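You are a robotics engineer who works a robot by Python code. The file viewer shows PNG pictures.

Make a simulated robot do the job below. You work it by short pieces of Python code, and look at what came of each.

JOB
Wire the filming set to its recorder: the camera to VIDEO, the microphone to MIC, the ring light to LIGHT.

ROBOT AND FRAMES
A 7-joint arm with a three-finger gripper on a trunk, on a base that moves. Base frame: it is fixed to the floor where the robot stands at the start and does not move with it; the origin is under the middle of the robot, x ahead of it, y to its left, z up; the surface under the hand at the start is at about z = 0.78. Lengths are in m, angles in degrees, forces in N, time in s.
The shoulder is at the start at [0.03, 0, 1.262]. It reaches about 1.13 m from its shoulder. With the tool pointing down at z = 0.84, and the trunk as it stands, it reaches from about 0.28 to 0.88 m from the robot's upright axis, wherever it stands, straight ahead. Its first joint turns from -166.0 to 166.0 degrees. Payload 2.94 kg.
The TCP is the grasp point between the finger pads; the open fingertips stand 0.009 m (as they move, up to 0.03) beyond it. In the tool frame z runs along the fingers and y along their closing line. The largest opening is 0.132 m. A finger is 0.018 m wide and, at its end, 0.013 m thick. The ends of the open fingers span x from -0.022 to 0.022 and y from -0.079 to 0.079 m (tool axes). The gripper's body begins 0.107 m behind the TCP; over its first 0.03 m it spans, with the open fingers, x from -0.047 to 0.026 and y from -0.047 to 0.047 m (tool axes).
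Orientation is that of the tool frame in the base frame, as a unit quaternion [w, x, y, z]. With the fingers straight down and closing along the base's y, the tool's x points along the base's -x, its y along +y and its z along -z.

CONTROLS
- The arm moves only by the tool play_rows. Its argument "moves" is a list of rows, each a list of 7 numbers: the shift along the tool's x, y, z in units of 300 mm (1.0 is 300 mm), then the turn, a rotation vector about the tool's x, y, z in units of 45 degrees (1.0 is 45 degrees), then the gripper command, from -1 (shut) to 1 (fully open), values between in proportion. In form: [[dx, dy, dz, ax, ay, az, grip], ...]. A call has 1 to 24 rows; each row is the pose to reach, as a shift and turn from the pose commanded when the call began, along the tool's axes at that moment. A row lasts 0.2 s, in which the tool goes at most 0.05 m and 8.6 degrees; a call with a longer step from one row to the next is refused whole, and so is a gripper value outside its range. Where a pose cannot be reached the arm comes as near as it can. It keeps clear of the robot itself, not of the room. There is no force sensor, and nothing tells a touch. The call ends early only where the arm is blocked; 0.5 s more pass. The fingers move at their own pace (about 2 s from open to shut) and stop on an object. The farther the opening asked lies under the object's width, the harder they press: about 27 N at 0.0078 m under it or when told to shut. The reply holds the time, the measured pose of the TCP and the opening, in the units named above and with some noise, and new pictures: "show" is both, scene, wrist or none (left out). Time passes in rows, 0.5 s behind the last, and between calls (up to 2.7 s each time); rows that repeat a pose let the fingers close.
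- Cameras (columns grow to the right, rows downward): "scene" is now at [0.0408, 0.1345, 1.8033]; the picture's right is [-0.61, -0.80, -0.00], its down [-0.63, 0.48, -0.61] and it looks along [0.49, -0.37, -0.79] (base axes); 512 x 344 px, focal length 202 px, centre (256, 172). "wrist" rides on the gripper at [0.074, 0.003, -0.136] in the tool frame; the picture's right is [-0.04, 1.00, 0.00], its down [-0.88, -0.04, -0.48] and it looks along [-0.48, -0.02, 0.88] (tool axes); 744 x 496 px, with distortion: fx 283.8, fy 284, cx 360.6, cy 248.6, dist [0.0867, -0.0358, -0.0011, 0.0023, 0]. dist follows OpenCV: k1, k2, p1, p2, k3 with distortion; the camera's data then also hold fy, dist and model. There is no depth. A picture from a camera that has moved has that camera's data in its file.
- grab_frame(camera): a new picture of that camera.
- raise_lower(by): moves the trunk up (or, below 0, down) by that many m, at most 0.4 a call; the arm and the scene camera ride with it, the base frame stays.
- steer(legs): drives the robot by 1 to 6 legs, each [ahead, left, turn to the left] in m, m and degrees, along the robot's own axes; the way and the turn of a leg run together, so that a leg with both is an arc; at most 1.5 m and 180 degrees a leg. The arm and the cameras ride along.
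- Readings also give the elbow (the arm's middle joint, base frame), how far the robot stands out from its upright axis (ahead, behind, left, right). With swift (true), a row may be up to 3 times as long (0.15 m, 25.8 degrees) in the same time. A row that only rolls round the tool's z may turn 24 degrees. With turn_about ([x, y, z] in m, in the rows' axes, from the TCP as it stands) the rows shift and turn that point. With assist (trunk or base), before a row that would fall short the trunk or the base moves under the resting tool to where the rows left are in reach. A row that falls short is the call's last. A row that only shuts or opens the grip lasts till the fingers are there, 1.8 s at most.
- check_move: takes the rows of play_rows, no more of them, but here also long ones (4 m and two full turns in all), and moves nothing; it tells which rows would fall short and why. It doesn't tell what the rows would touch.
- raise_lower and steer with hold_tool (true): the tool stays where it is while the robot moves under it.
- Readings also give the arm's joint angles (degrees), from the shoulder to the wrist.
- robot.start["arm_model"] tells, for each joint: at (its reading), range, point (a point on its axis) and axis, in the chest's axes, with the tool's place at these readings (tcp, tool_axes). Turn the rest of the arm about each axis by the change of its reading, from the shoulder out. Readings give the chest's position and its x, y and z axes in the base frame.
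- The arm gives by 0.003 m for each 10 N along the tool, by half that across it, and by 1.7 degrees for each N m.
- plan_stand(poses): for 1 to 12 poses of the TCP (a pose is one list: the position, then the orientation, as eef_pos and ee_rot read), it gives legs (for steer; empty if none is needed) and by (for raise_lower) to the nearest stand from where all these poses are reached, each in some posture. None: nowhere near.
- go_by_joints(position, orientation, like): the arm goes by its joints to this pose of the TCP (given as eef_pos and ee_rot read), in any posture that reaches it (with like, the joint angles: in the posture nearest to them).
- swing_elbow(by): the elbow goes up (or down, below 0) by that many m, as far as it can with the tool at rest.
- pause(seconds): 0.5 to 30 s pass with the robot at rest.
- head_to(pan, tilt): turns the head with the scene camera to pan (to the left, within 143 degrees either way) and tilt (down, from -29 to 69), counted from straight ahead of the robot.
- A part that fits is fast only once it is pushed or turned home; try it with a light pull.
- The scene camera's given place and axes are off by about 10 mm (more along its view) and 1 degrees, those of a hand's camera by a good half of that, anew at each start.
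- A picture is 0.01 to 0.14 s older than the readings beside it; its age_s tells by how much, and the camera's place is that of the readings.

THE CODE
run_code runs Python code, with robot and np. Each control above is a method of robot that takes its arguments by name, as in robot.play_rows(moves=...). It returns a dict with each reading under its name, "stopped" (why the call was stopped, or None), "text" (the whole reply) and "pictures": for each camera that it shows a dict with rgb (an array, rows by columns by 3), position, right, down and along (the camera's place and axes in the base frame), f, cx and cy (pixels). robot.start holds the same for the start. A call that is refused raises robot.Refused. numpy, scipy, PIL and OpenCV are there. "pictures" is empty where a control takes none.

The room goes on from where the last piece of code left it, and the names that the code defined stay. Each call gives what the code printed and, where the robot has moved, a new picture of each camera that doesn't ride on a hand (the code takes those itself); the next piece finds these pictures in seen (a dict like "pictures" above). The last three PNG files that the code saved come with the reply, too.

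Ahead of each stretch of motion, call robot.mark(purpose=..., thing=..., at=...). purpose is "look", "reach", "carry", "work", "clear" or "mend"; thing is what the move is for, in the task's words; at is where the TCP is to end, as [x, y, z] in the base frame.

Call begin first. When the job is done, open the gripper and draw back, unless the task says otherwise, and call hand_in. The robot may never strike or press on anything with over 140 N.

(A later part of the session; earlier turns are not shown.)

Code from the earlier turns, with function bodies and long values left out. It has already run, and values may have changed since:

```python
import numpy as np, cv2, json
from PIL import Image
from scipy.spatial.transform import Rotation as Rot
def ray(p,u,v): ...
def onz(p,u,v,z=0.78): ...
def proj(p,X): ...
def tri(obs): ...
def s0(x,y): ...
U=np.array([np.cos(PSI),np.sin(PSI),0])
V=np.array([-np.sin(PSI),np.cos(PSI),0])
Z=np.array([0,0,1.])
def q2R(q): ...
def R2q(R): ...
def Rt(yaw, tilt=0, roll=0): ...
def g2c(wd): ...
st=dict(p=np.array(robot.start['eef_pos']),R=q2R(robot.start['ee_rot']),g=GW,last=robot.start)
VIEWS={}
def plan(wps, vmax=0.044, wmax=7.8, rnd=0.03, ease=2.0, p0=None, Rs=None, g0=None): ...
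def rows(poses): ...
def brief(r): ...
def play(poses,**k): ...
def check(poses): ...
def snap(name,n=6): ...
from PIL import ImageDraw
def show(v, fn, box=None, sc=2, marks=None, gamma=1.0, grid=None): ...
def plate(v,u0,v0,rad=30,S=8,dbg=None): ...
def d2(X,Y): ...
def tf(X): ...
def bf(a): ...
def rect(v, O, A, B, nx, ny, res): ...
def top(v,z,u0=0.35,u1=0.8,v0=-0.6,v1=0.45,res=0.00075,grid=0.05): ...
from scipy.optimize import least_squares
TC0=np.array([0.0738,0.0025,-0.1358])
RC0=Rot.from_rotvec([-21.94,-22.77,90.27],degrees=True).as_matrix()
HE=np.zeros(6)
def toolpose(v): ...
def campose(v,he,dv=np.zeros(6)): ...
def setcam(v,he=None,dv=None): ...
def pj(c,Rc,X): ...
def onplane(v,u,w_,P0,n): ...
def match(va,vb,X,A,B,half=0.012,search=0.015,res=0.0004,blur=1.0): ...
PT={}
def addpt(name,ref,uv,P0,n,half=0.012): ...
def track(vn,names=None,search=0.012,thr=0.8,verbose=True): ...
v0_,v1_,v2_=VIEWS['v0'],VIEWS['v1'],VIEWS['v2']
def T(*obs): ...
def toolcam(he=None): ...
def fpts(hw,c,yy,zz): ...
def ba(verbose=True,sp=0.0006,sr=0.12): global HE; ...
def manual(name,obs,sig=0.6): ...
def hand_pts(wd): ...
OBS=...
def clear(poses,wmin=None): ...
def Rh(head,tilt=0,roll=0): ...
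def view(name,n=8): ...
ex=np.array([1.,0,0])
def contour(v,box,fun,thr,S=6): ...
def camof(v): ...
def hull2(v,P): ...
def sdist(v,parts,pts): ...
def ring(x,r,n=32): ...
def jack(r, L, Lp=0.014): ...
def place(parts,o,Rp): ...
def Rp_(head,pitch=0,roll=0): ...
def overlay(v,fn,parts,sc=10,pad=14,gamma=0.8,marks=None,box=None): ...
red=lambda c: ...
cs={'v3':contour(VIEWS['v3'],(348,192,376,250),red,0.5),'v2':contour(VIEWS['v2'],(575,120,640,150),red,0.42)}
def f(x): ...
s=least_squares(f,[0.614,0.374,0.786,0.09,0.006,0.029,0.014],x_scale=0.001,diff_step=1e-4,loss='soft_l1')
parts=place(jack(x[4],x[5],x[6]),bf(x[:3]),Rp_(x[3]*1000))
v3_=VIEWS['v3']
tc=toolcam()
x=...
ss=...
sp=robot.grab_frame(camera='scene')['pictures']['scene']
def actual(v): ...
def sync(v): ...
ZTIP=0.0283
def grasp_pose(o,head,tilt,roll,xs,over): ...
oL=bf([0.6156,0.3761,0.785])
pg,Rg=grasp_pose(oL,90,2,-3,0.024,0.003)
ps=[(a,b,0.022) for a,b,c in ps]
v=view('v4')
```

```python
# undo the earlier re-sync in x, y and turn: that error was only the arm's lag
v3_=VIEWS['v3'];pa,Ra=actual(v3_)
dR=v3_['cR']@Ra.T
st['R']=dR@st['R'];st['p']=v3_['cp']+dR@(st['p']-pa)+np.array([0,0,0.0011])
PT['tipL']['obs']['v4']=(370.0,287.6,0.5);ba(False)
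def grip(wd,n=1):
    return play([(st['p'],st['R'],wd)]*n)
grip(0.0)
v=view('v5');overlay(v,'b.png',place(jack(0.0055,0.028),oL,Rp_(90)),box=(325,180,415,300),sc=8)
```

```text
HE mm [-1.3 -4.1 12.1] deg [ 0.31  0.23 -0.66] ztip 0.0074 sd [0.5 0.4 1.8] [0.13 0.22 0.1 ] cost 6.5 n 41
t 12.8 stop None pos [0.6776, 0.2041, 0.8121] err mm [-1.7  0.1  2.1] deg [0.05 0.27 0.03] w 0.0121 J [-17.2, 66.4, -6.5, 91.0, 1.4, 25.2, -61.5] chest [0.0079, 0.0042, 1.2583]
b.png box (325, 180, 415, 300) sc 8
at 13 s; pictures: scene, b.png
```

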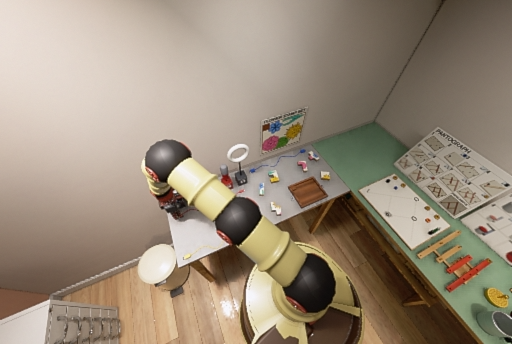

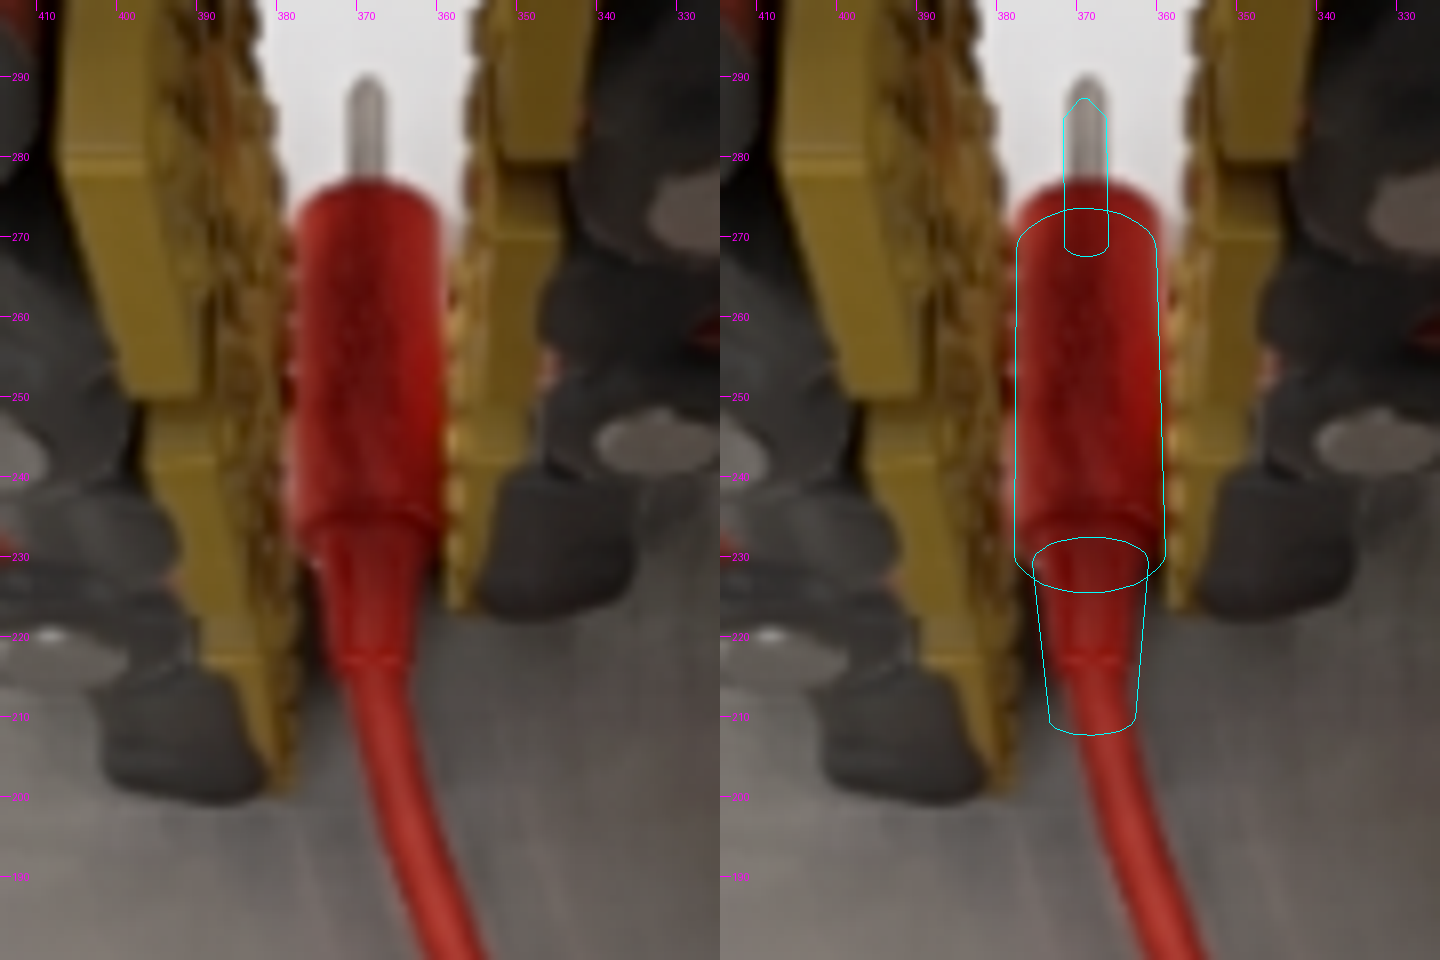

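```python
def shift(va,vb,box,s=6):
    x0,y0,x1,y1=box;S=6
    ga=cv2.resize(va['rgb'][y0:y1,x0:x1].astype(np.float32),None,fx=S,fy=S,interpolation=cv2.INTER_CUBIC);gb=cv2.resize(vb['rgb'][y0-s:y1+s,x0-s:x1+s].astype(np.float32),None,fx=S,fy=S,interpolation=cv2.INTER_CUBIC)
    m=cv2.matchTemplate(gb,ga,cv2.TM_CCOEFF_NORMED);j,i=np.unravel_index(np.argmax(m),m.shape);return np.array([i/S-s,j/S-s]).round(2),round(float(m.max()),2)
a,b=VIEWS['v4'],VIEWS['v5']
for n,bx in dict(screen=(175,350,225,425),corner=(225,260,245,280),vid=(195,15,255,65),camfoot=(270,145,300,170),floor=(555,300,600,380),tabedge=(600,295,700,320),tip=(364,279,376,293),cable=(340,90,360,120)).items(): print(n,shift(a,b,bx))
def prof(v,u0,u1,va,vb,fun):
    c=v['rgb'][va:vb,u0:u1].astype(float);return fun(c).mean(1)
for vv,u in ((a,370),(b,369)):
    print(prof(vv,u-1,u+2,268,295,lambda c:c[...,1]).round());print(prof(vv,u-3,u+4,210,240,lambda c:c[...,0]).round())
tc=toolcam()
for uv,x in [((379.3,200.6),0.022),((358.4,223.0),0.0089)]: print(onplane(tc,*uv,ex*x,ex))
for uv,x in [((388.6,199.5),0.022),((348.4,222.2),0.0089)]: print(onplane(tc,*uv,ex*x,ex))
pa,Ra=actual(a);print(Ra.T@(PT['tipL']['X']-pa),tf(PT['tipL']['X']),tf(pa),tf(actual(b)[0]))
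show(a,'a.png',(335,185,405,300),9);show(b,'b.png',(335,185,405,300),9)
```

```text
screen (array([1.5 , 1.33]), 0.95)
corner (array([1.17, 1.5 ]), 0.95)
vid (array([1.5 , 2.67]), 1.0)
camfoot (array([0.5, 1. ]), 0.99)
floor (array([0.17, 0.67]), 1.0)
tabedge (array([1.  , 0.83]), 1.0)
tip (array([-1.17,  2.33]), 0.99)
cable (array([0.33, 2.67]), 0.99)
[ 32.  32.  31.  31.  30.  30.  37.  75. 112. 117. 117. 119. 123. 126. 126. 122. 122. 121. 122. 138. 196. 212. 213. 213. 213. 213. 214.]
[114. 115. 117. 118. 125. 134. 133. 138. 140. 142. 144. 145. 147. 146. 145. 144. 144. 144. 146. 145. 145. 142. 127. 111. 128. 141. 155. 155. 154.
 152.]
[  9.   8.   8.   9.   9.   9.   9.   9.  14.  48.  94. 103. 106. 107. 112. 115. 117. 119. 119. 116. 116. 130. 176. 213. 214. 213. 214.]
[109. 110. 110. 110. 110. 112. 118. 126. 118. 116. 114. 113. 111. 108. 107. 102.  98.  95.  93.  90.  88.  87.  85.  82.  75.  70.  74.  78.  86.
  90.]
[0.022  0.0065 0.0259]
[ 0.0089 -0.0054  0.0265]
[0.022  0.0116 0.0273]
[ 0.0089 -0.0112  0.028 ]
[-0.0368  0.0006  0.0271] [0.6154 0.3898 0.7858] [0.6151 0.3519 0.8113] [0.6145 0.3519 0.8118]
a.png box (335, 185, 405, 300) sc 9
b.png box (335, 185, 405, 300) sc 9
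at 13 s; pictures: a.png, b.png
```

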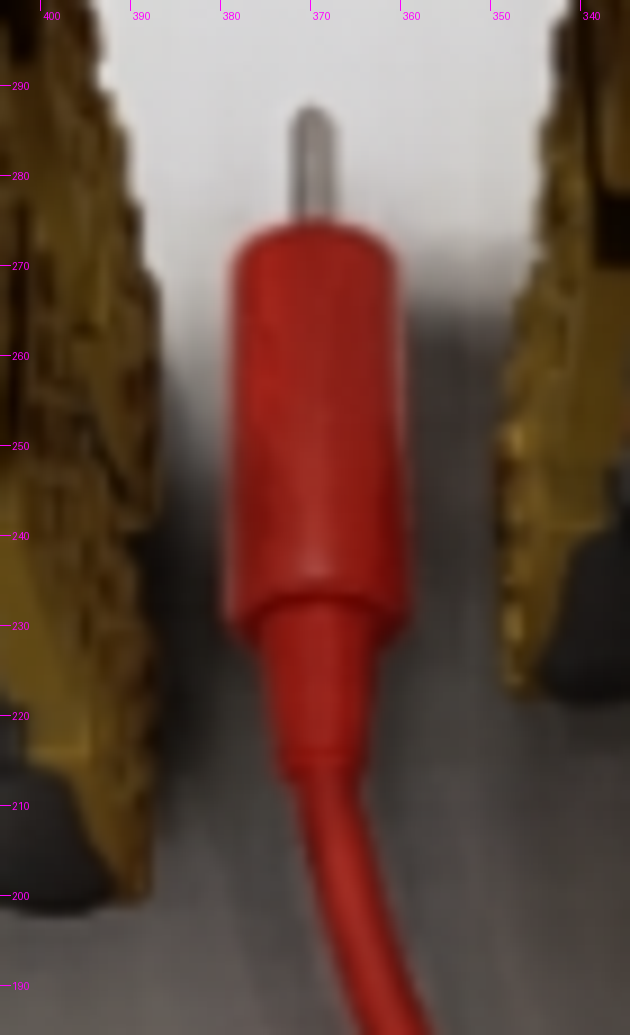

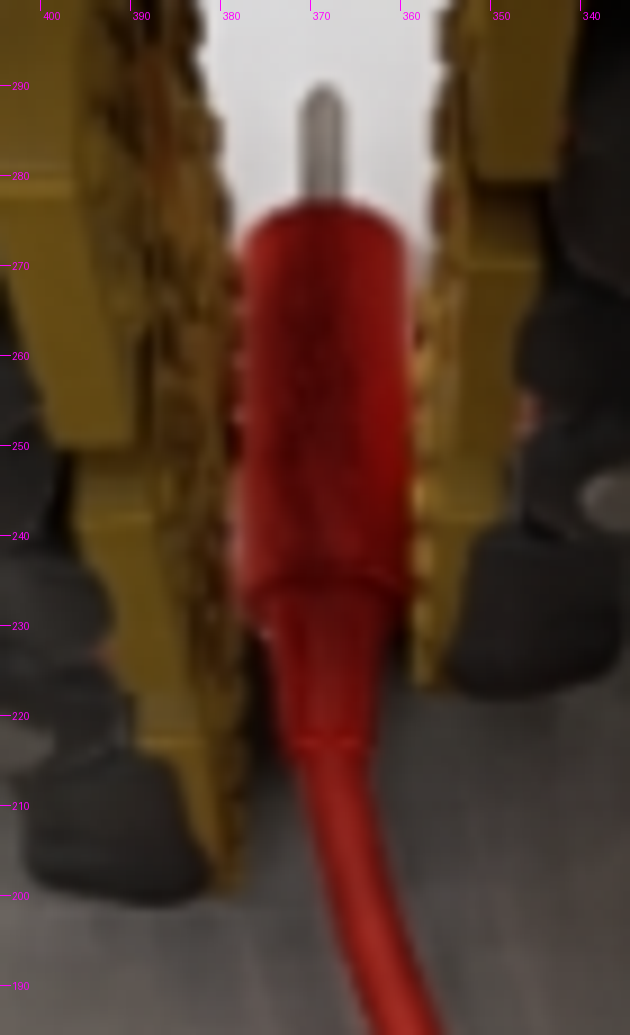

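```python
a,b=VIEWS['v4'],VIEWS['v5']
def relmove(a,b,items):
    X=[];q=[]
    for bx,P0,n in items:
        c=np.array([(bx[0]+bx[2]-1)/2,(bx[1]+bx[3]-1)/2]);d,sc=shift(a,b,bx);X.append(onplane(a,*c,P0,n));q.append(c+d)
    X=np.array(X);q=np.array(q);pa,Ra=actual(a)
    def f(x):
        R_=Rot.from_rotvec(x[3:]).as_matrix()@Ra;p_=pa+x[:3]
        return np.r_[(pj(p_+R_@(TC0+HE[:3]),R_@Rot.from_rotvec(HE[3:]).as_matrix()@RC0,X)-q).ravel()/0.2,x[:3]/0.003,x[3:]/0.02]
    s=least_squares(f,np.zeros(6),x_scale=0.001);print('moved mm (u,v,z)',tf(s.x[:3])*1e3,'deg',np.degrees(s.x[3:]),s.fun[:-6].round(1));return pa+s.x[:3],Rot.from_rotvec(s.x[3:]).as_matrix()@Ra
p5,R5=relmove(a,b,[((175,350,225,425),0.659*U,U),((225,260,245,280),0.659*U,U),((195,15,255,65),0.655*U,U),((270,145,300,170),0.656*U,U),((555,300,600,380),0*Z,Z),((415,440,450,485),1.2*V,V),((270,65,295,90),0.656*U,U)])
print('tip if it had stayed',R5.T@(PT['tipL']['X']-p5),proj(toolcam(),R5.T@(PT['tipL']['X']-p5)))
tc=toolcam();ez=np.array([0,0,1.])
for z in (0.0245,0.0255,0.0265): print(onplane(tc,368.8,289.8,ez*z,ez))
def sock(k):
    X=PT[k]['X'];return X
for k in ('PHO','LIG','MIC'): PT[k]['X']=onplane(VIEWS['v2'],*PT[k]['obs']['v2'][:2],0.6558*U,U)
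for k in ('CAM','VID','PHO','LIG','MIC','OUT','POW'): print(k,tf(PT[k]['X']))
```

```text
moved mm (u,v,z) [ 0.2536 -0.61   -0.057 ] deg [-0.0823  0.0159  0.0074] [-0.6 -0.  -0.2 -0.7  0.5 -0.5  1.3  1.8 -0.4 -0.4  0.5 -0.4 -0.7  0.1]
tip if it had stayed [-0.0375  0.0009  0.027 ] [[370.3954 288.362 ]]
[-0.0367 -0.0002  0.0245]
[-0.0375 -0.0002  0.0255]
[-0.0382 -0.0002  0.0265]
CAM [0.6561 0.3504 0.8187]
VID [0.6554 0.2505 0.8195]
PHO [0.6558 0.2066 0.8192]
LIG [0.6558 0.1626 0.8191]
MIC [0.6558 0.1186 0.8192]
OUT [0.6561 0.0445 0.819 ]
POW [ 0.6562 -0.0456  0.8189]
at 13 s; pictures: none, as the robot has not moved
```

```python
def at_socket(X,tip,gap,tilt,roll,head=0,dv=0,dz=0):
    R_=Rh(head,tilt,roll);return X-gap*U+dv*V+dz*Z-R_@tip,R_
tip=np.array([-0.0375,-0.0002,0.0255])
pi_,Ri=at_socket(PT['MIC']['X'],tip,0.007,2,-15)
print(tf(pi_))
ps=plan([(st['p']+0.035*Z-0.006*U,Rh(90,2,-4),0),(bf([0.575,0.315,0.885]),Rh(72,2,-6),0),(bf([0.545,0.20,0.885]),Rh(30,2,-11),0),(pi_-0.04*U+0.008*Z,Ri,0),(pi_,Ri,0)],vmax=0.032,wmax=7)
clear([(a,b,0.012) for a,b,c in ps]);check(ps)
pf,_=at_socket(PT['MIC']['X'],tip,-0.014,2,-15);clear([(pf,Ri,0.012),(pf,Ri,0.03)])
robot.mark(purpose='carry',thing='red microphone lead, plug to MIC',at=list(map(float,pi_)))
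play(ps)
v=view('v6');track('v6',search=0.005,thr=0.8);show(v,'a.png');show(v,'b.png',(320,200,440,340),8,marks=[proj(v,PT['MIC']['X'])[0],(368.8,289.8)])
```

```text
[0.6104 0.125  0.8425]
clear {'rec': (0.0217, 17), 'camb': (0.0139, 0), 'camh': (0.0089, 0), 'mic': (0.0386, 17), 'cam': (0.0069, 0)}
18 every row is in reach
clear {'rec': (0.0007, 0), 'micb': (0.0204, 1), 'mic': (0.0289, 1)}
t 16.9 stop None pos [0.6225, -0.0158, 0.8442] err mm [-0.4 -0.3  1.7] deg [-0.05 -0.09 -0.22] w 0.0121 J [-5.2, 54.9, 3.1, 99.1, -31.7, 29.1, 46.8] chest [0.0077, 0.002, 1.2586]
v6 [('bluefl', 0.91, [-1.4, 1.2]), ('teal', 0.92, [-2.6, 0.1]), ('VID', 0.99, [0.3, 2.0]), ('PHO', 0.99, [0.0, 1.9]), ('OUT', 0.98, [-0.6, 1.7]), ('POW', 0.99, [-0.5, 1.6]), ('lVID', 0.95, [0.5, 2.2]), ('lPHO', 0.94, [-0.6, 2.3]), ('lOUT', 0.99, [-0.5, 1.8]), ('lPOW', 0.94, [-0.7, 1.8])]
a.png box (0, 0, 744, 496) sc 2
b.png box (320, 200, 440, 340) sc 8
at 17 s; pictures: scene, a.png, b.png
```

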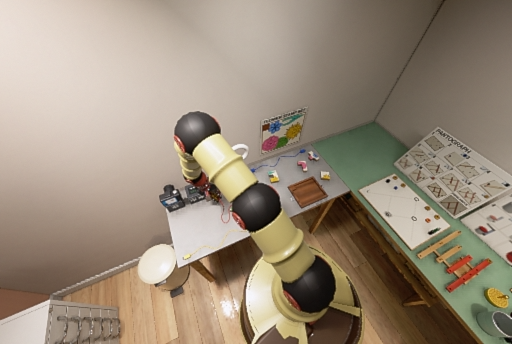

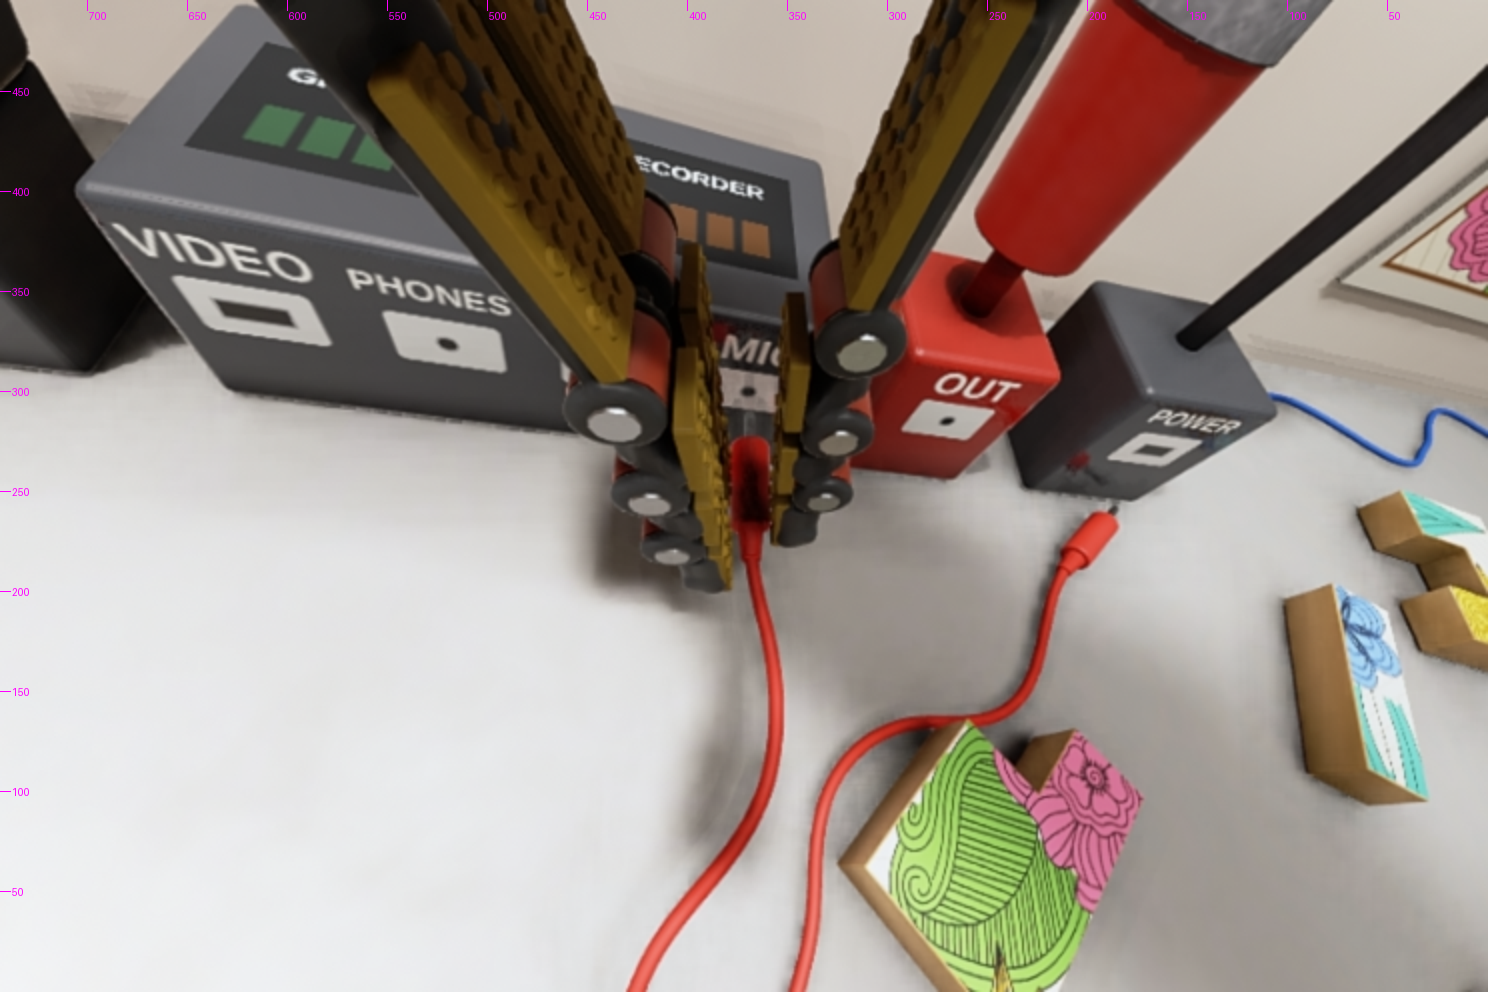

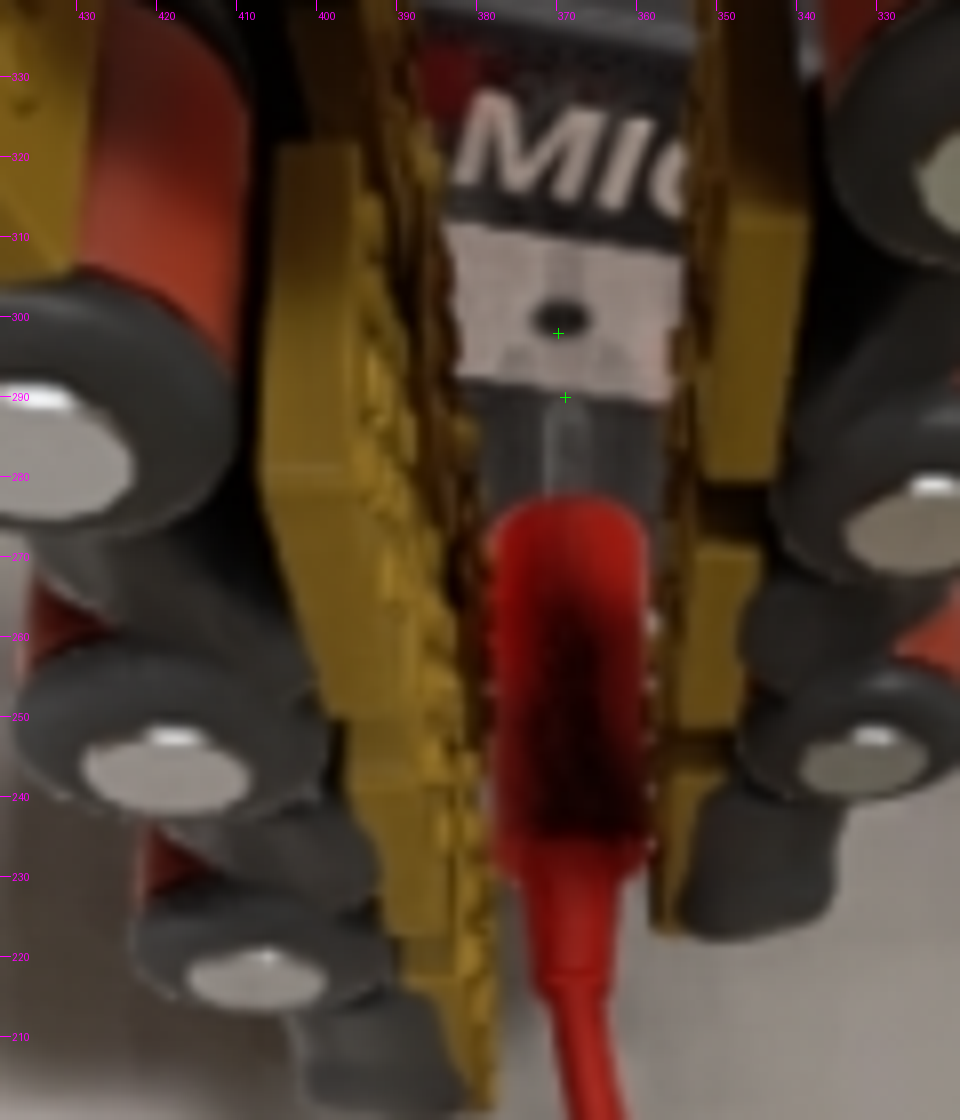

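```python
def holec(v,u,w_,rx=7,ry=5):
    x0,y0=int(round(u))-rx,int(round(w_))-ry;g=v['rgb'][y0:y0+2*ry+1,x0:x0+2*rx+1].astype(float).mean(2)
    hi=np.percentile(g,70);m=np.clip((hi*0.88-g),0,None);j,i=np.mgrid[:m.shape[0],:m.shape[1]]
    return np.array([(m*i).sum()/m.sum()+x0,(m*j).sum()/m.sum()+y0])
v=VIEWS['v6'];h=holec(v,369.4,299.6);print(h)
PT['MIC']['obs']['v6']=(*h,0.3)
ba()
pa,Ra=actual(v);tc=toolcam();tip=onplane(tc,368.8,289.8,ez*0.0255,ez)
print('tip - hole (u,v,z) mm',tf(pa+Ra@tip-PT['MIC']['X'])*1e3,'act-cmd',tf(pa-st['p'])*1e3)
print('hole in tool',Ra.T@(PT['MIC']['X']-pa),'strain end',onplane(tc,367.8,217.5,ez*0.024,ez))
for k in ('pinkfl','leaf'): print(k,tf(PT[k]['X']))
print(tf(onz(v,*d2(1097,777),0.800)),tf(onz(v1_,*d2(633,677),0.800)),tf(onz(v,*d2(866,866),0.800)),tf(onz(v1_,*d2(474,720),0.800)))
```

```text
[369.2386 299.5878]
HE mm [-0.9 -4.3 12.8] deg [ 0.26  0.09 -0.69] ztip 0.0079 sd [0.5 0.4 1.3] [0.11 0.18 0.09] cost 8.3 n 60
v0 [-0. -0. -0.] [-0.04  0.02  0.01]
v1 [ 0.   0.1 -0. ] [-0.01 -0.   -0.  ]
v2 [ 0.1 -0.   0.3] [-0.01 -0.02  0.05]
v3 [ 0.2 -0.1  0.3] [ 0.02 -0.   -0.01]
v4 [-0.1 -0.2 -0.2] [-0.01  0.    0.  ]
v6 [-0.2  0.2 -0.4] [ 0.03  0.   -0.01]
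bluefl [ 0.5927 -0.1338  0.8011] {'v1': 0.0, 'v0': 0.1, 'v6': 0.1}
teal [ 0.5558 -0.1175  0.8011] {'v1': 0.1, 'v0': 0.6, 'v6': 0.2}
yelC [ 0.6018 -0.2279  0.801 ] {'v1': 0.0, 'v0': 0.0}
pinkL [ 0.6301 -0.4489  0.7998] {'v1': 0.1, 'v0': 0.2}
pinkL2 [ 0.6526 -0.4394  0.8001] {'v1': 0.0, 'v0': 0.0}
CAM [0.6555 0.3495 0.8198] {'v2': 0.2, 'v1': 0.1, 'v3': 0.3}
VID [0.6553 0.2502 0.8202] {'v2': 0.0, 'v1': 0.0, 'v6': 0.0}
PHO [0.656  0.2065 0.8196] {'v2': 0.0, 'v6': 0.0}
MIC [0.6565 0.1186 0.8192] {'v2': 0.1, 'v6': 0.0}
OUT [0.6565 0.0448 0.8193] {'v2': 0.1, 'v1': 0.0, 'v6': 0.1}
POW [ 0.657  -0.0452  0.8189] {'v2': 0.0, 'v0': 0.2, 'v1': 0.2, 'v6': 0.1}
lCAM [0.6552 0.3497 0.8387] {'v2': 0.1, 'v1': 0.1, 'v3': 0.1}
lVID [0.6556 0.2508 0.8386] {'v2': 0.0, 'v1': 0.1, 'v6': 0.0}
lPHO [0.6558 0.2067 0.8385] {'v2': 0.0, 'v6': 0.0}
lOUT [0.6567 0.0451 0.8373] {'v2': 0.0, 'v1': 0.1, 'v6': 0.0}
lPOW [ 0.657  -0.0441  0.8374] {'v2': 0.0, 'v0': 0.0, 'v1': 0.0, 'v6': 0.1}
po1 [ 0.788  -0.2899  0.9128] {'v1': 0.0, 'v0': 0.0}
po4 [ 0.7878 -0.2603  0.8777] {'v1': 0.0, 'v0': 0.0}
tipR [ 0.6165 -0.0475  0.7857] {'v1': 0.0, 'v2': 0.0}
tipL [0.6154 0.3889 0.7866] {'v1': 0.5, 'v2': 0.7, 'v3': 0.7, 'v4': 0.1}
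tip - hole (u,v,z) mm [-9.1258  0.1467  1.1952] act-cmd [-1.0899  0.2811  1.1392]
hole in tool [-0.0462  0.      0.027 ] strain end [ 0.0133 -0.      0.024 ]
pinkfl [0.5426 0.0126 0.803 ]
leaf [0.5326 0.0541 0.803 ]
[0.5445 0.0092 0.8   ] [0.5448 0.0118 0.8   ] [0.525  0.0859 0.8   ] [0.5255 0.0876 0.8   ]
at 17 s; pictures: none, as the robot has not moved
```

```python
def t2c(X):
    c,Rc=camof(toolcam());return Rc.T@(X-c)
def c2w(v,Xc):
    c,Rc=camof(v);return c+Rc@Xc
TIPC=t2c(onplane(toolcam(),368.8,289.8,ez*0.0262,ez))
def off(v,k):
    d=tf(c2w(v,TIPC)-PT[k]['X']);print('tip - hole (u,v,z) mm',(d*1e3).round(1),'act-cmd',(tf(actual(v)[0]-st['p'])*1e3).round(1));return d
def nudge(d,n=3,g=None):
    d=bf(d);t=np.arange(1,n+1)/n;t=0.5*t+0.5*(1-(1-t)**2)
    return play([(st['p']+d*a,st['R'],st['g'] if g is None else g) for a in t])
d=off(VIEWS['v6'],'MIC')
robot.mark(purpose='work',thing='red plug into MIC',at=list(map(float,st['p']+0.023*U)))
p0=st['p'].copy();play([(p0+bf([a,-d[1],-d[2]]),st['R'],0) for a in (0.004,0.0075,0.010,0.003-d[0])])
FRONT=['CAM','VID','PHO','LIG','MIC','OUT','POW','lCAM','lVID','lPHO','lLIG','lMIC','lOUT','lPOW']
def locate(vn,names=None,search=0.004,thr=0.85):
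    # place of this view against the known fronts, which are kept as they are
    v=VIEWS[vn];track(vn,names or FRONT,search=search,thr=thr,verbose=False)
    ks=[k for k in PT if vn in PT[k]['obs']];X=np.array([PT[k]['X'] for k in ks]);o=np.array([PT[k]['obs'].pop(vn) for k in ks])
    if not ks: print('no features');return
    f=lambda dv:np.r_[((pj(*campose(v,HE,dv),X)-o[:,:2])/0.3).ravel(),dv[:3]/0.0006,dv[3:]/np.radians(0.12)]
    s=least_squares(f,np.zeros(6),x_scale=0.001,loss='soft_l1',f_scale=2);setcam(v,dv=s.x)
    print('dv',(tf(s.x[:3])*1e3).round(1),np.degrees(s.x[3:]).round(2),{k:(e*0.3).round(1).tolist() for k,e in zip(ks,s.fun[:-6].reshape(-1,2))})
v=view('v7');locate('v7');off(v,'MIC');show(v,'b.png',(330,210,410,330),9,marks=[proj(v,PT['MIC']['X'])[0],(368.8,289.8)],gamma=0.7)
```

```text
tip - hole (u,v,z) mm [-8.6 -0.   0.5] act-cmd [-1.1  0.3  1.1]
t 17.8 stop None pos [0.6334, -0.0171, 0.8431] err mm [-0.8  1.   1.1] deg [ 0.07  0.02 -0.13] w 0.0121 J [-4.8, 55.9, 2.5, 97.4, -30.6, 30.2, 45.2] chest [0.0078, 0.0019, 1.2586]
dv [-1.6 -0.4 -0.4] [-0.02  0.02  0.06] {'VID': [-0.0, -0.1], 'PHO': [-0.1, 0.0], 'OUT': [0.1, -0.0], 'POW': [-0.0, -0.0], 'lVID': [0.1, -0.0], 'lPHO': [-0.1, -0.0], 'lOUT': [-0.0, -0.1], 'lPOW': [0.0, 0.0]}
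tip - hole (u,v,z) mm [1.5 0.2 0.1] act-cmd [-2.6  0.5  1.3]
b.png box (330, 210, 410, 330) sc 9
at 18 s; pictures: scene, b.png
```

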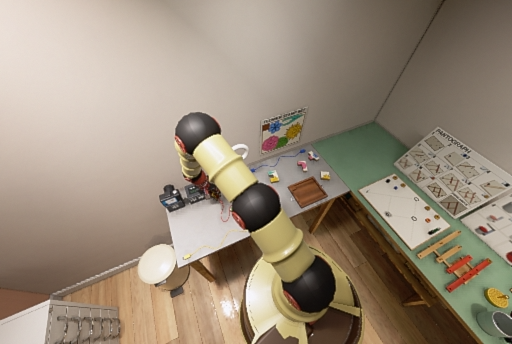

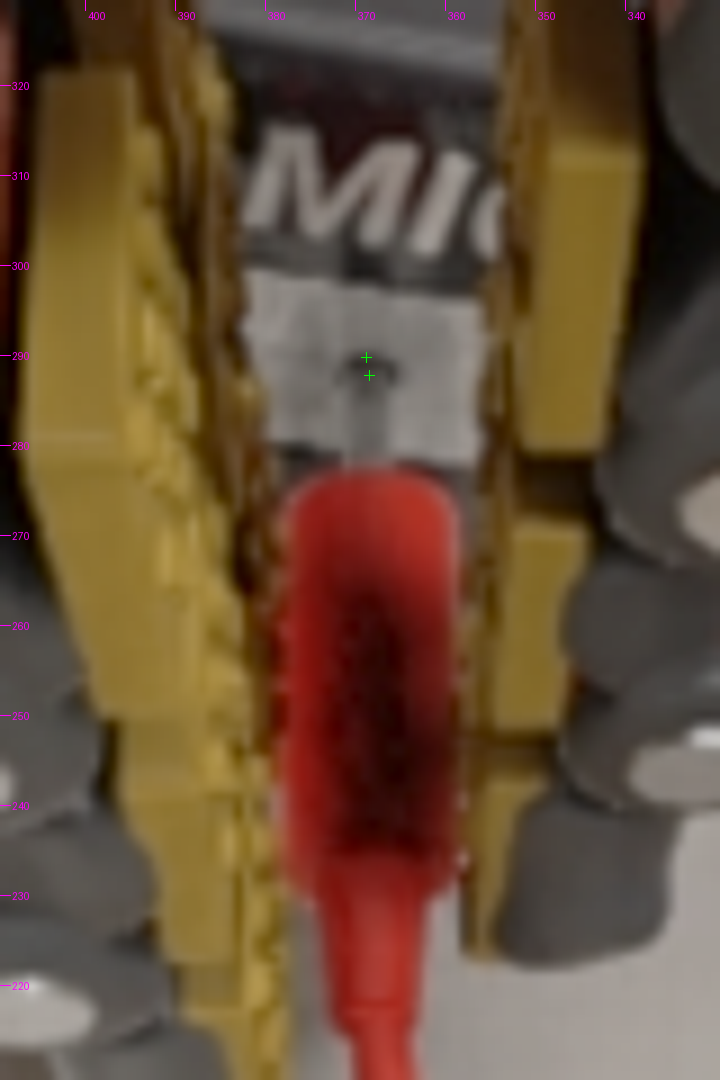

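```python
v=view('v8',16);print(v['allpos'][[0,-1]],VIEWS['v7']['allpos'][0]);locate('v8');off(v,'MIC');show(v,'b.png',(348,268,390,310),22,gamma=0.8);show(VIEWS['v6'],'a.png',(348,268,390,310),22,gamma=0.8)
```

```text
[[0.5654 0.037  0.9721]
 [0.5654 0.037  0.9721]] [0.5654 0.037  0.9721]
dv [-1.6 -0.4 -0.4] [-0.02  0.02  0.06] {'VID': [-0.0, -0.1], 'PHO': [-0.1, 0.0], 'OUT': [0.1, -0.0], 'POW': [-0.0, -0.0], 'lVID': [0.1, -0.0], 'lPHO': [-0.1, -0.0], 'lOUT': [-0.0, -0.1], 'lPOW': [0.0, 0.0]}
tip - hole (u,v,z) mm [1.5 0.2 0.1] act-cmd [-2.6  0.5  1.3]
b.png box (348, 268, 390, 310) sc 22
a.png box (348, 268, 390, 310) sc 22
at 18 s; pictures: b.png, a.png
```

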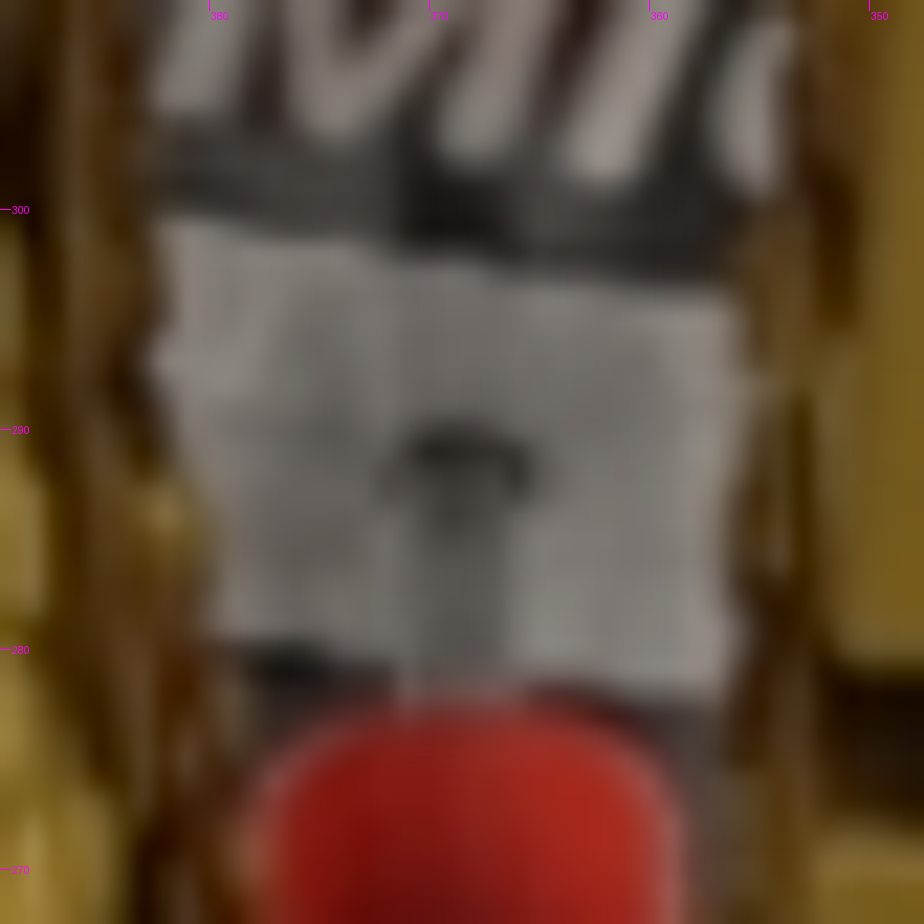

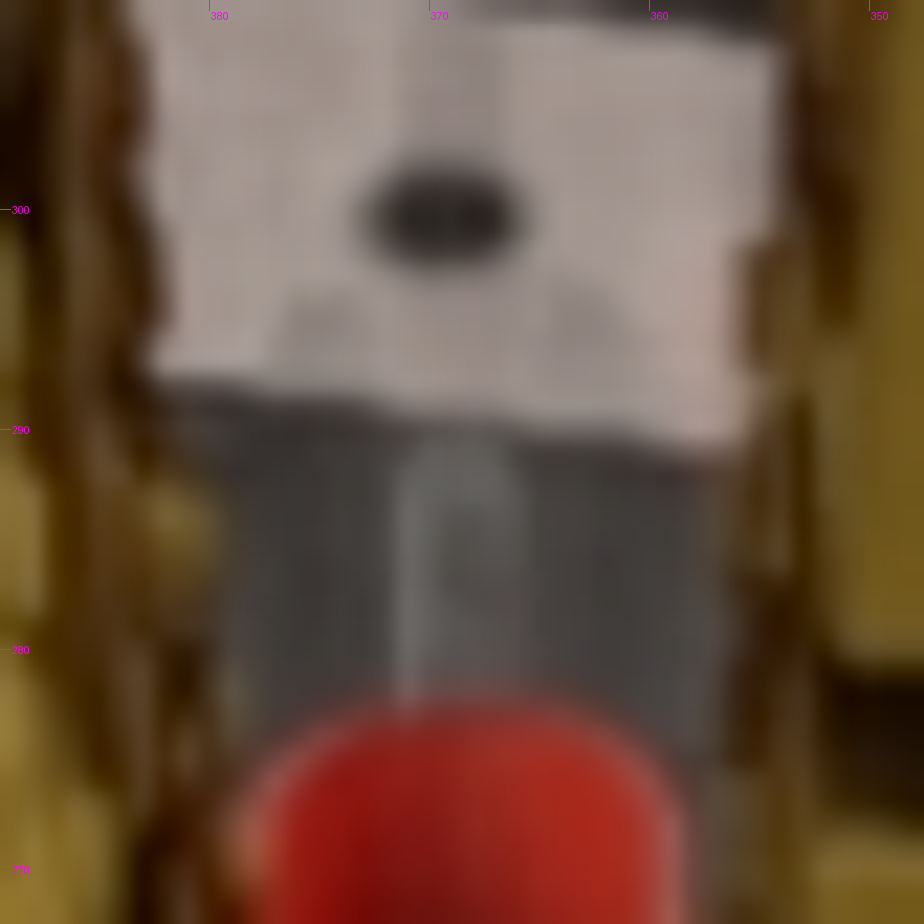

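```python
p0=st['p'].copy();play([(p0+U*a,st['R'],0) for a in (0.003,0.006,0.009,0.0115,0.013,0.0135)])
v=view('v9');locate('v9');off(v,'MIC');show(v,'b.png',(330,210,410,330),9,marks=[proj(v,PT['MIC']['X'])[0],(368.8,289.8)],gamma=0.7);show(v,'a.png')
print('plug shift',shift(VIEWS['v8'],v,(360,205,378,240)))
```

```text
t 19.4 stop None pos [0.6425, -0.019, 0.8418] err mm [-4.9  2.1 -0.2] deg [-0.    0.39 -0.06] w 0.0121 J [-4.5, 57.3, 1.9, 95.1, -29.0, 31.8, 42.9] chest [0.0055, 0.0029, 1.258]
dv [-1.1 -0.4  0.5] [-0.01 -0.   -0.05] {'VID': [-0.0, -0.1], 'PHO': [-0.1, 0.1], 'OUT': [0.1, -0.1], 'POW': [-0.0, -0.1], 'lVID': [0.1, 0.0], 'lPHO': [-0.1, 0.0], 'lOUT': [-0.1, -0.0], 'lPOW': [-0.1, 0.0]}
tip - hole (u,v,z) mm [11.7  0.4 -0.1] act-cmd [-5.7  0.7  1.3]
b.png box (330, 210, 410, 330) sc 9
a.png box (0, 0, 744, 496) sc 2
plug shift (array([ 0.17, -0.33]), 0.99)
at 19 s; pictures: scene, b.png, a.png
```

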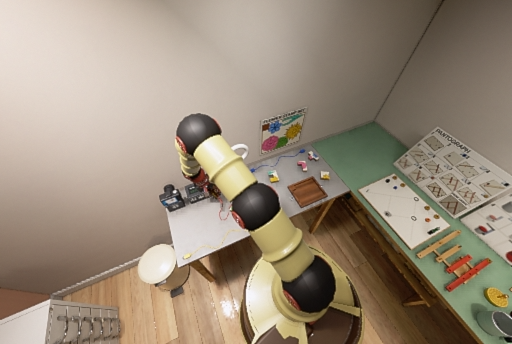

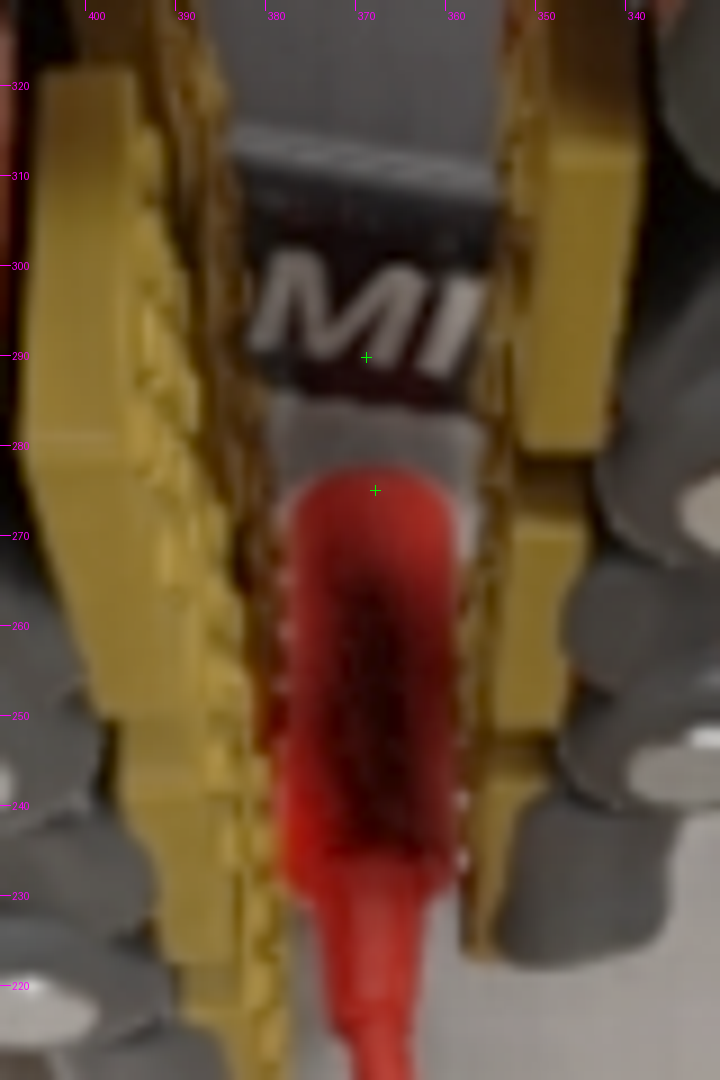

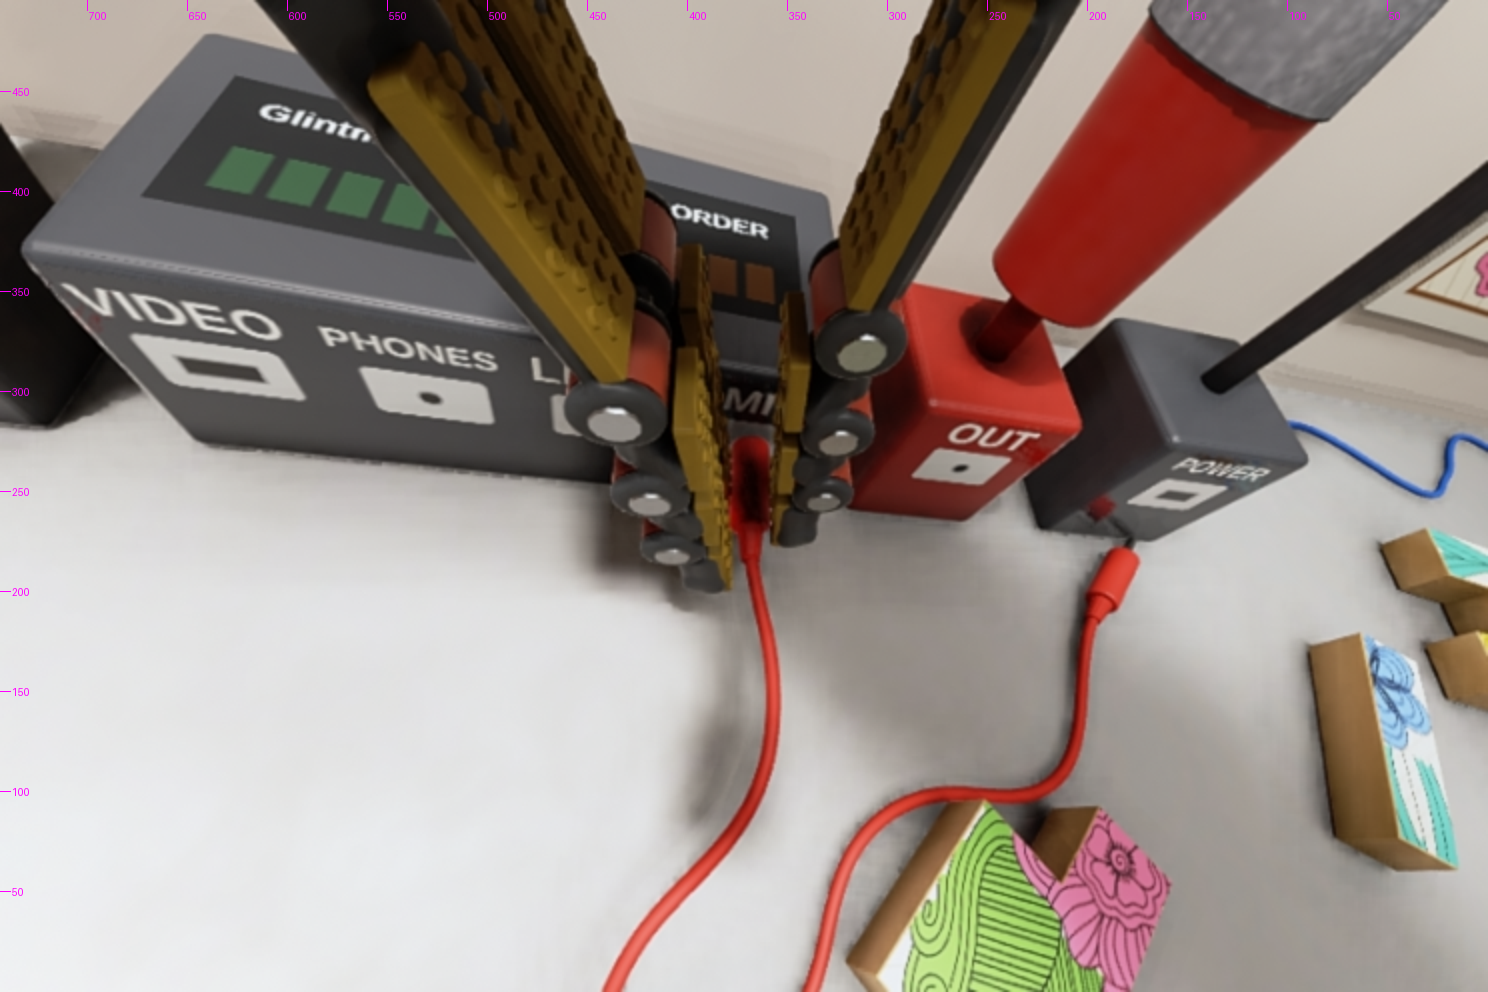

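```python
tc=toolcam();v=VIEWS['v9'];pa,Ra=actual(v)
sh=onplane(tc,368.6,277.4,ez*(0.0257-0.0058),ez);print('shoulder rim in tool',sh,'gap mm',1e3*(PT['MIC']['X']-pa-Ra@sh)@U)
p0=st['p'].copy();play([(p0+U*a,st['R'],0) for a in (0.0015,0.003,0.0035)])
v=view('v10');locate('v10');off(v,'MIC');show(v,'b.png',(330,210,410,330),9,marks=[proj(v,PT['MIC']['X'])[0]],gamma=0.7)
print('plug shift',shift(VIEWS['v8'],v,(360,205,378,240)))
```

```text
shoulder rim in tool [-0.0238 -0.0002  0.0199] gap mm 2.3448938939996826
t 20.0 stop None pos [0.6443, -0.0189, 0.8423] err mm [-6.5  3.   0.3] deg [ 0.02  0.6  -0.2 ] w 0.0121 J [-4.4, 57.5, 1.8, 94.7, -28.5, 32.2, 42.3] chest [0.0055, 0.003, 1.258]
dv [-0.6 -0.8  0.6] [-0.02 -0.    0.05] {'VID': [0.1, -0.0], 'PHO': [-0.2, 0.0], 'OUT': [0.1, 0.0], 'POW': [0.0, 0.0], 'lVID': [0.1, 0.0], 'lPHO': [-0.1, -0.0], 'lOUT': [-0.1, -0.0], 'lPOW': [-0.0, 0.0]}
tip - hole (u,v,z) mm [14.   0.4 -0.2] act-cmd [-6.8  0.7  1.4]
b.png box (330, 210, 410, 330) sc 9
plug shift (array([ 0.33, -0.33]), 0.99)
at 20 s; pictures: scene, b.png
```

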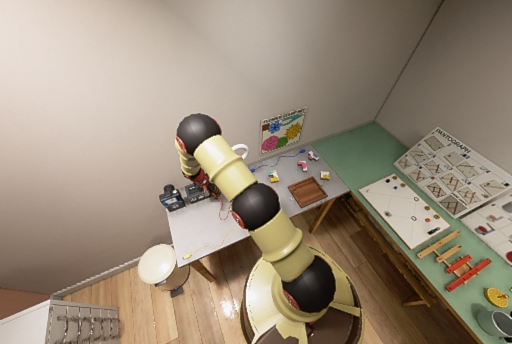

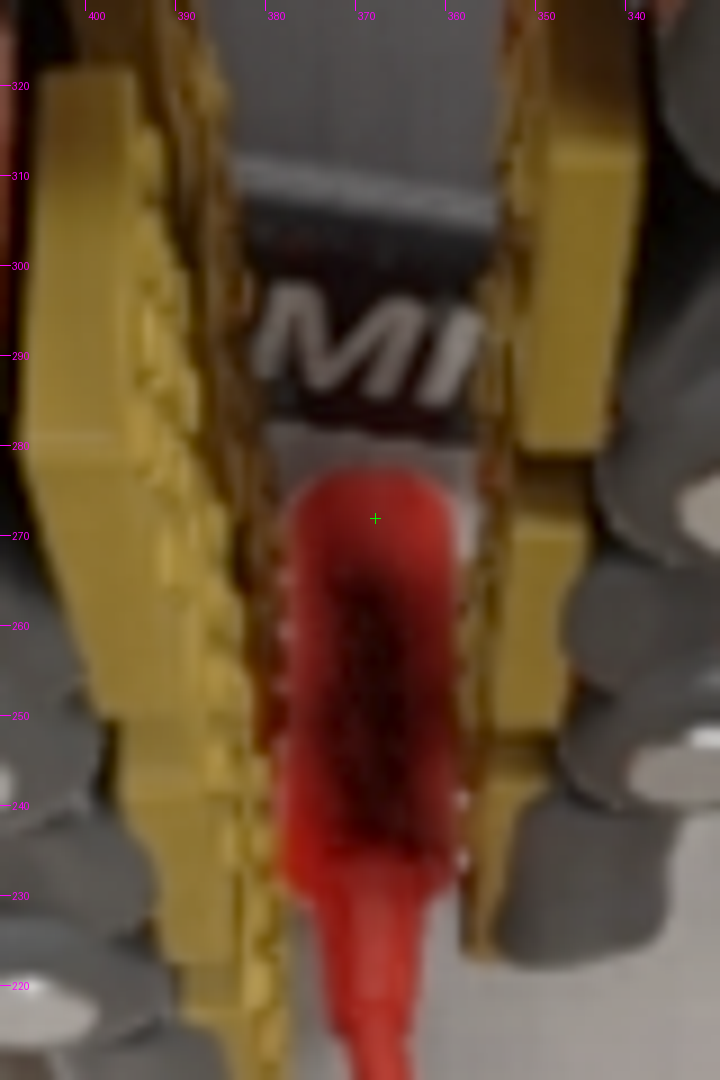

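```python
p0=st['p'].copy();play([(p0+U*a,st['R'],0) for a in (0.0015,0.0015,-0.002,-0.0055,-0.008,-0.0085)])
v=view('v11');locate('v11');off(v,'MIC');show(v,'b.png',(330,210,410,330),9,marks=[proj(v,PT['MIC']['X'])[0]],gamma=0.7);show(v,'a.png',(130,150,280,290),8)
print('plug shift',shift(VIEWS['v8'],v,(360,205,378,240)))
```

```text
t 21.4 stop None pos [0.644, -0.0189, 0.842] err mm [1.5 1.1 0. ] deg [ 0.06 -0.09 -0.11] w 0.0121 J [-4.6, 56.6, 2.3, 95.7, -29.8, 31.0, 43.9] chest [0.0086, 0.0014, 1.2582]
dv [-0.4 -0.1  1.1] [-0.02 -0.    0.08] {'VID': [0.1, -0.1], 'PHO': [-0.1, -0.0], 'OUT': [0.1, -0.0], 'POW': [-0.0, -0.0], 'lVID': [0.1, 0.0], 'lPHO': [-0.1, -0.0], 'lOUT': [-0.1, 0.0], 'lPOW': [-0.0, 0.1]}
tip - hole (u,v,z) mm [14.   0.4 -0. ] act-cmd [1.4 0.5 1.1]
b.png box (330, 210, 410, 330) sc 9
a.png box (130, 150, 280, 290) sc 8
plug shift (array([ 0.33, -0.17]), 0.99)
at 21 s; pictures: scene, b.png, a.png
```

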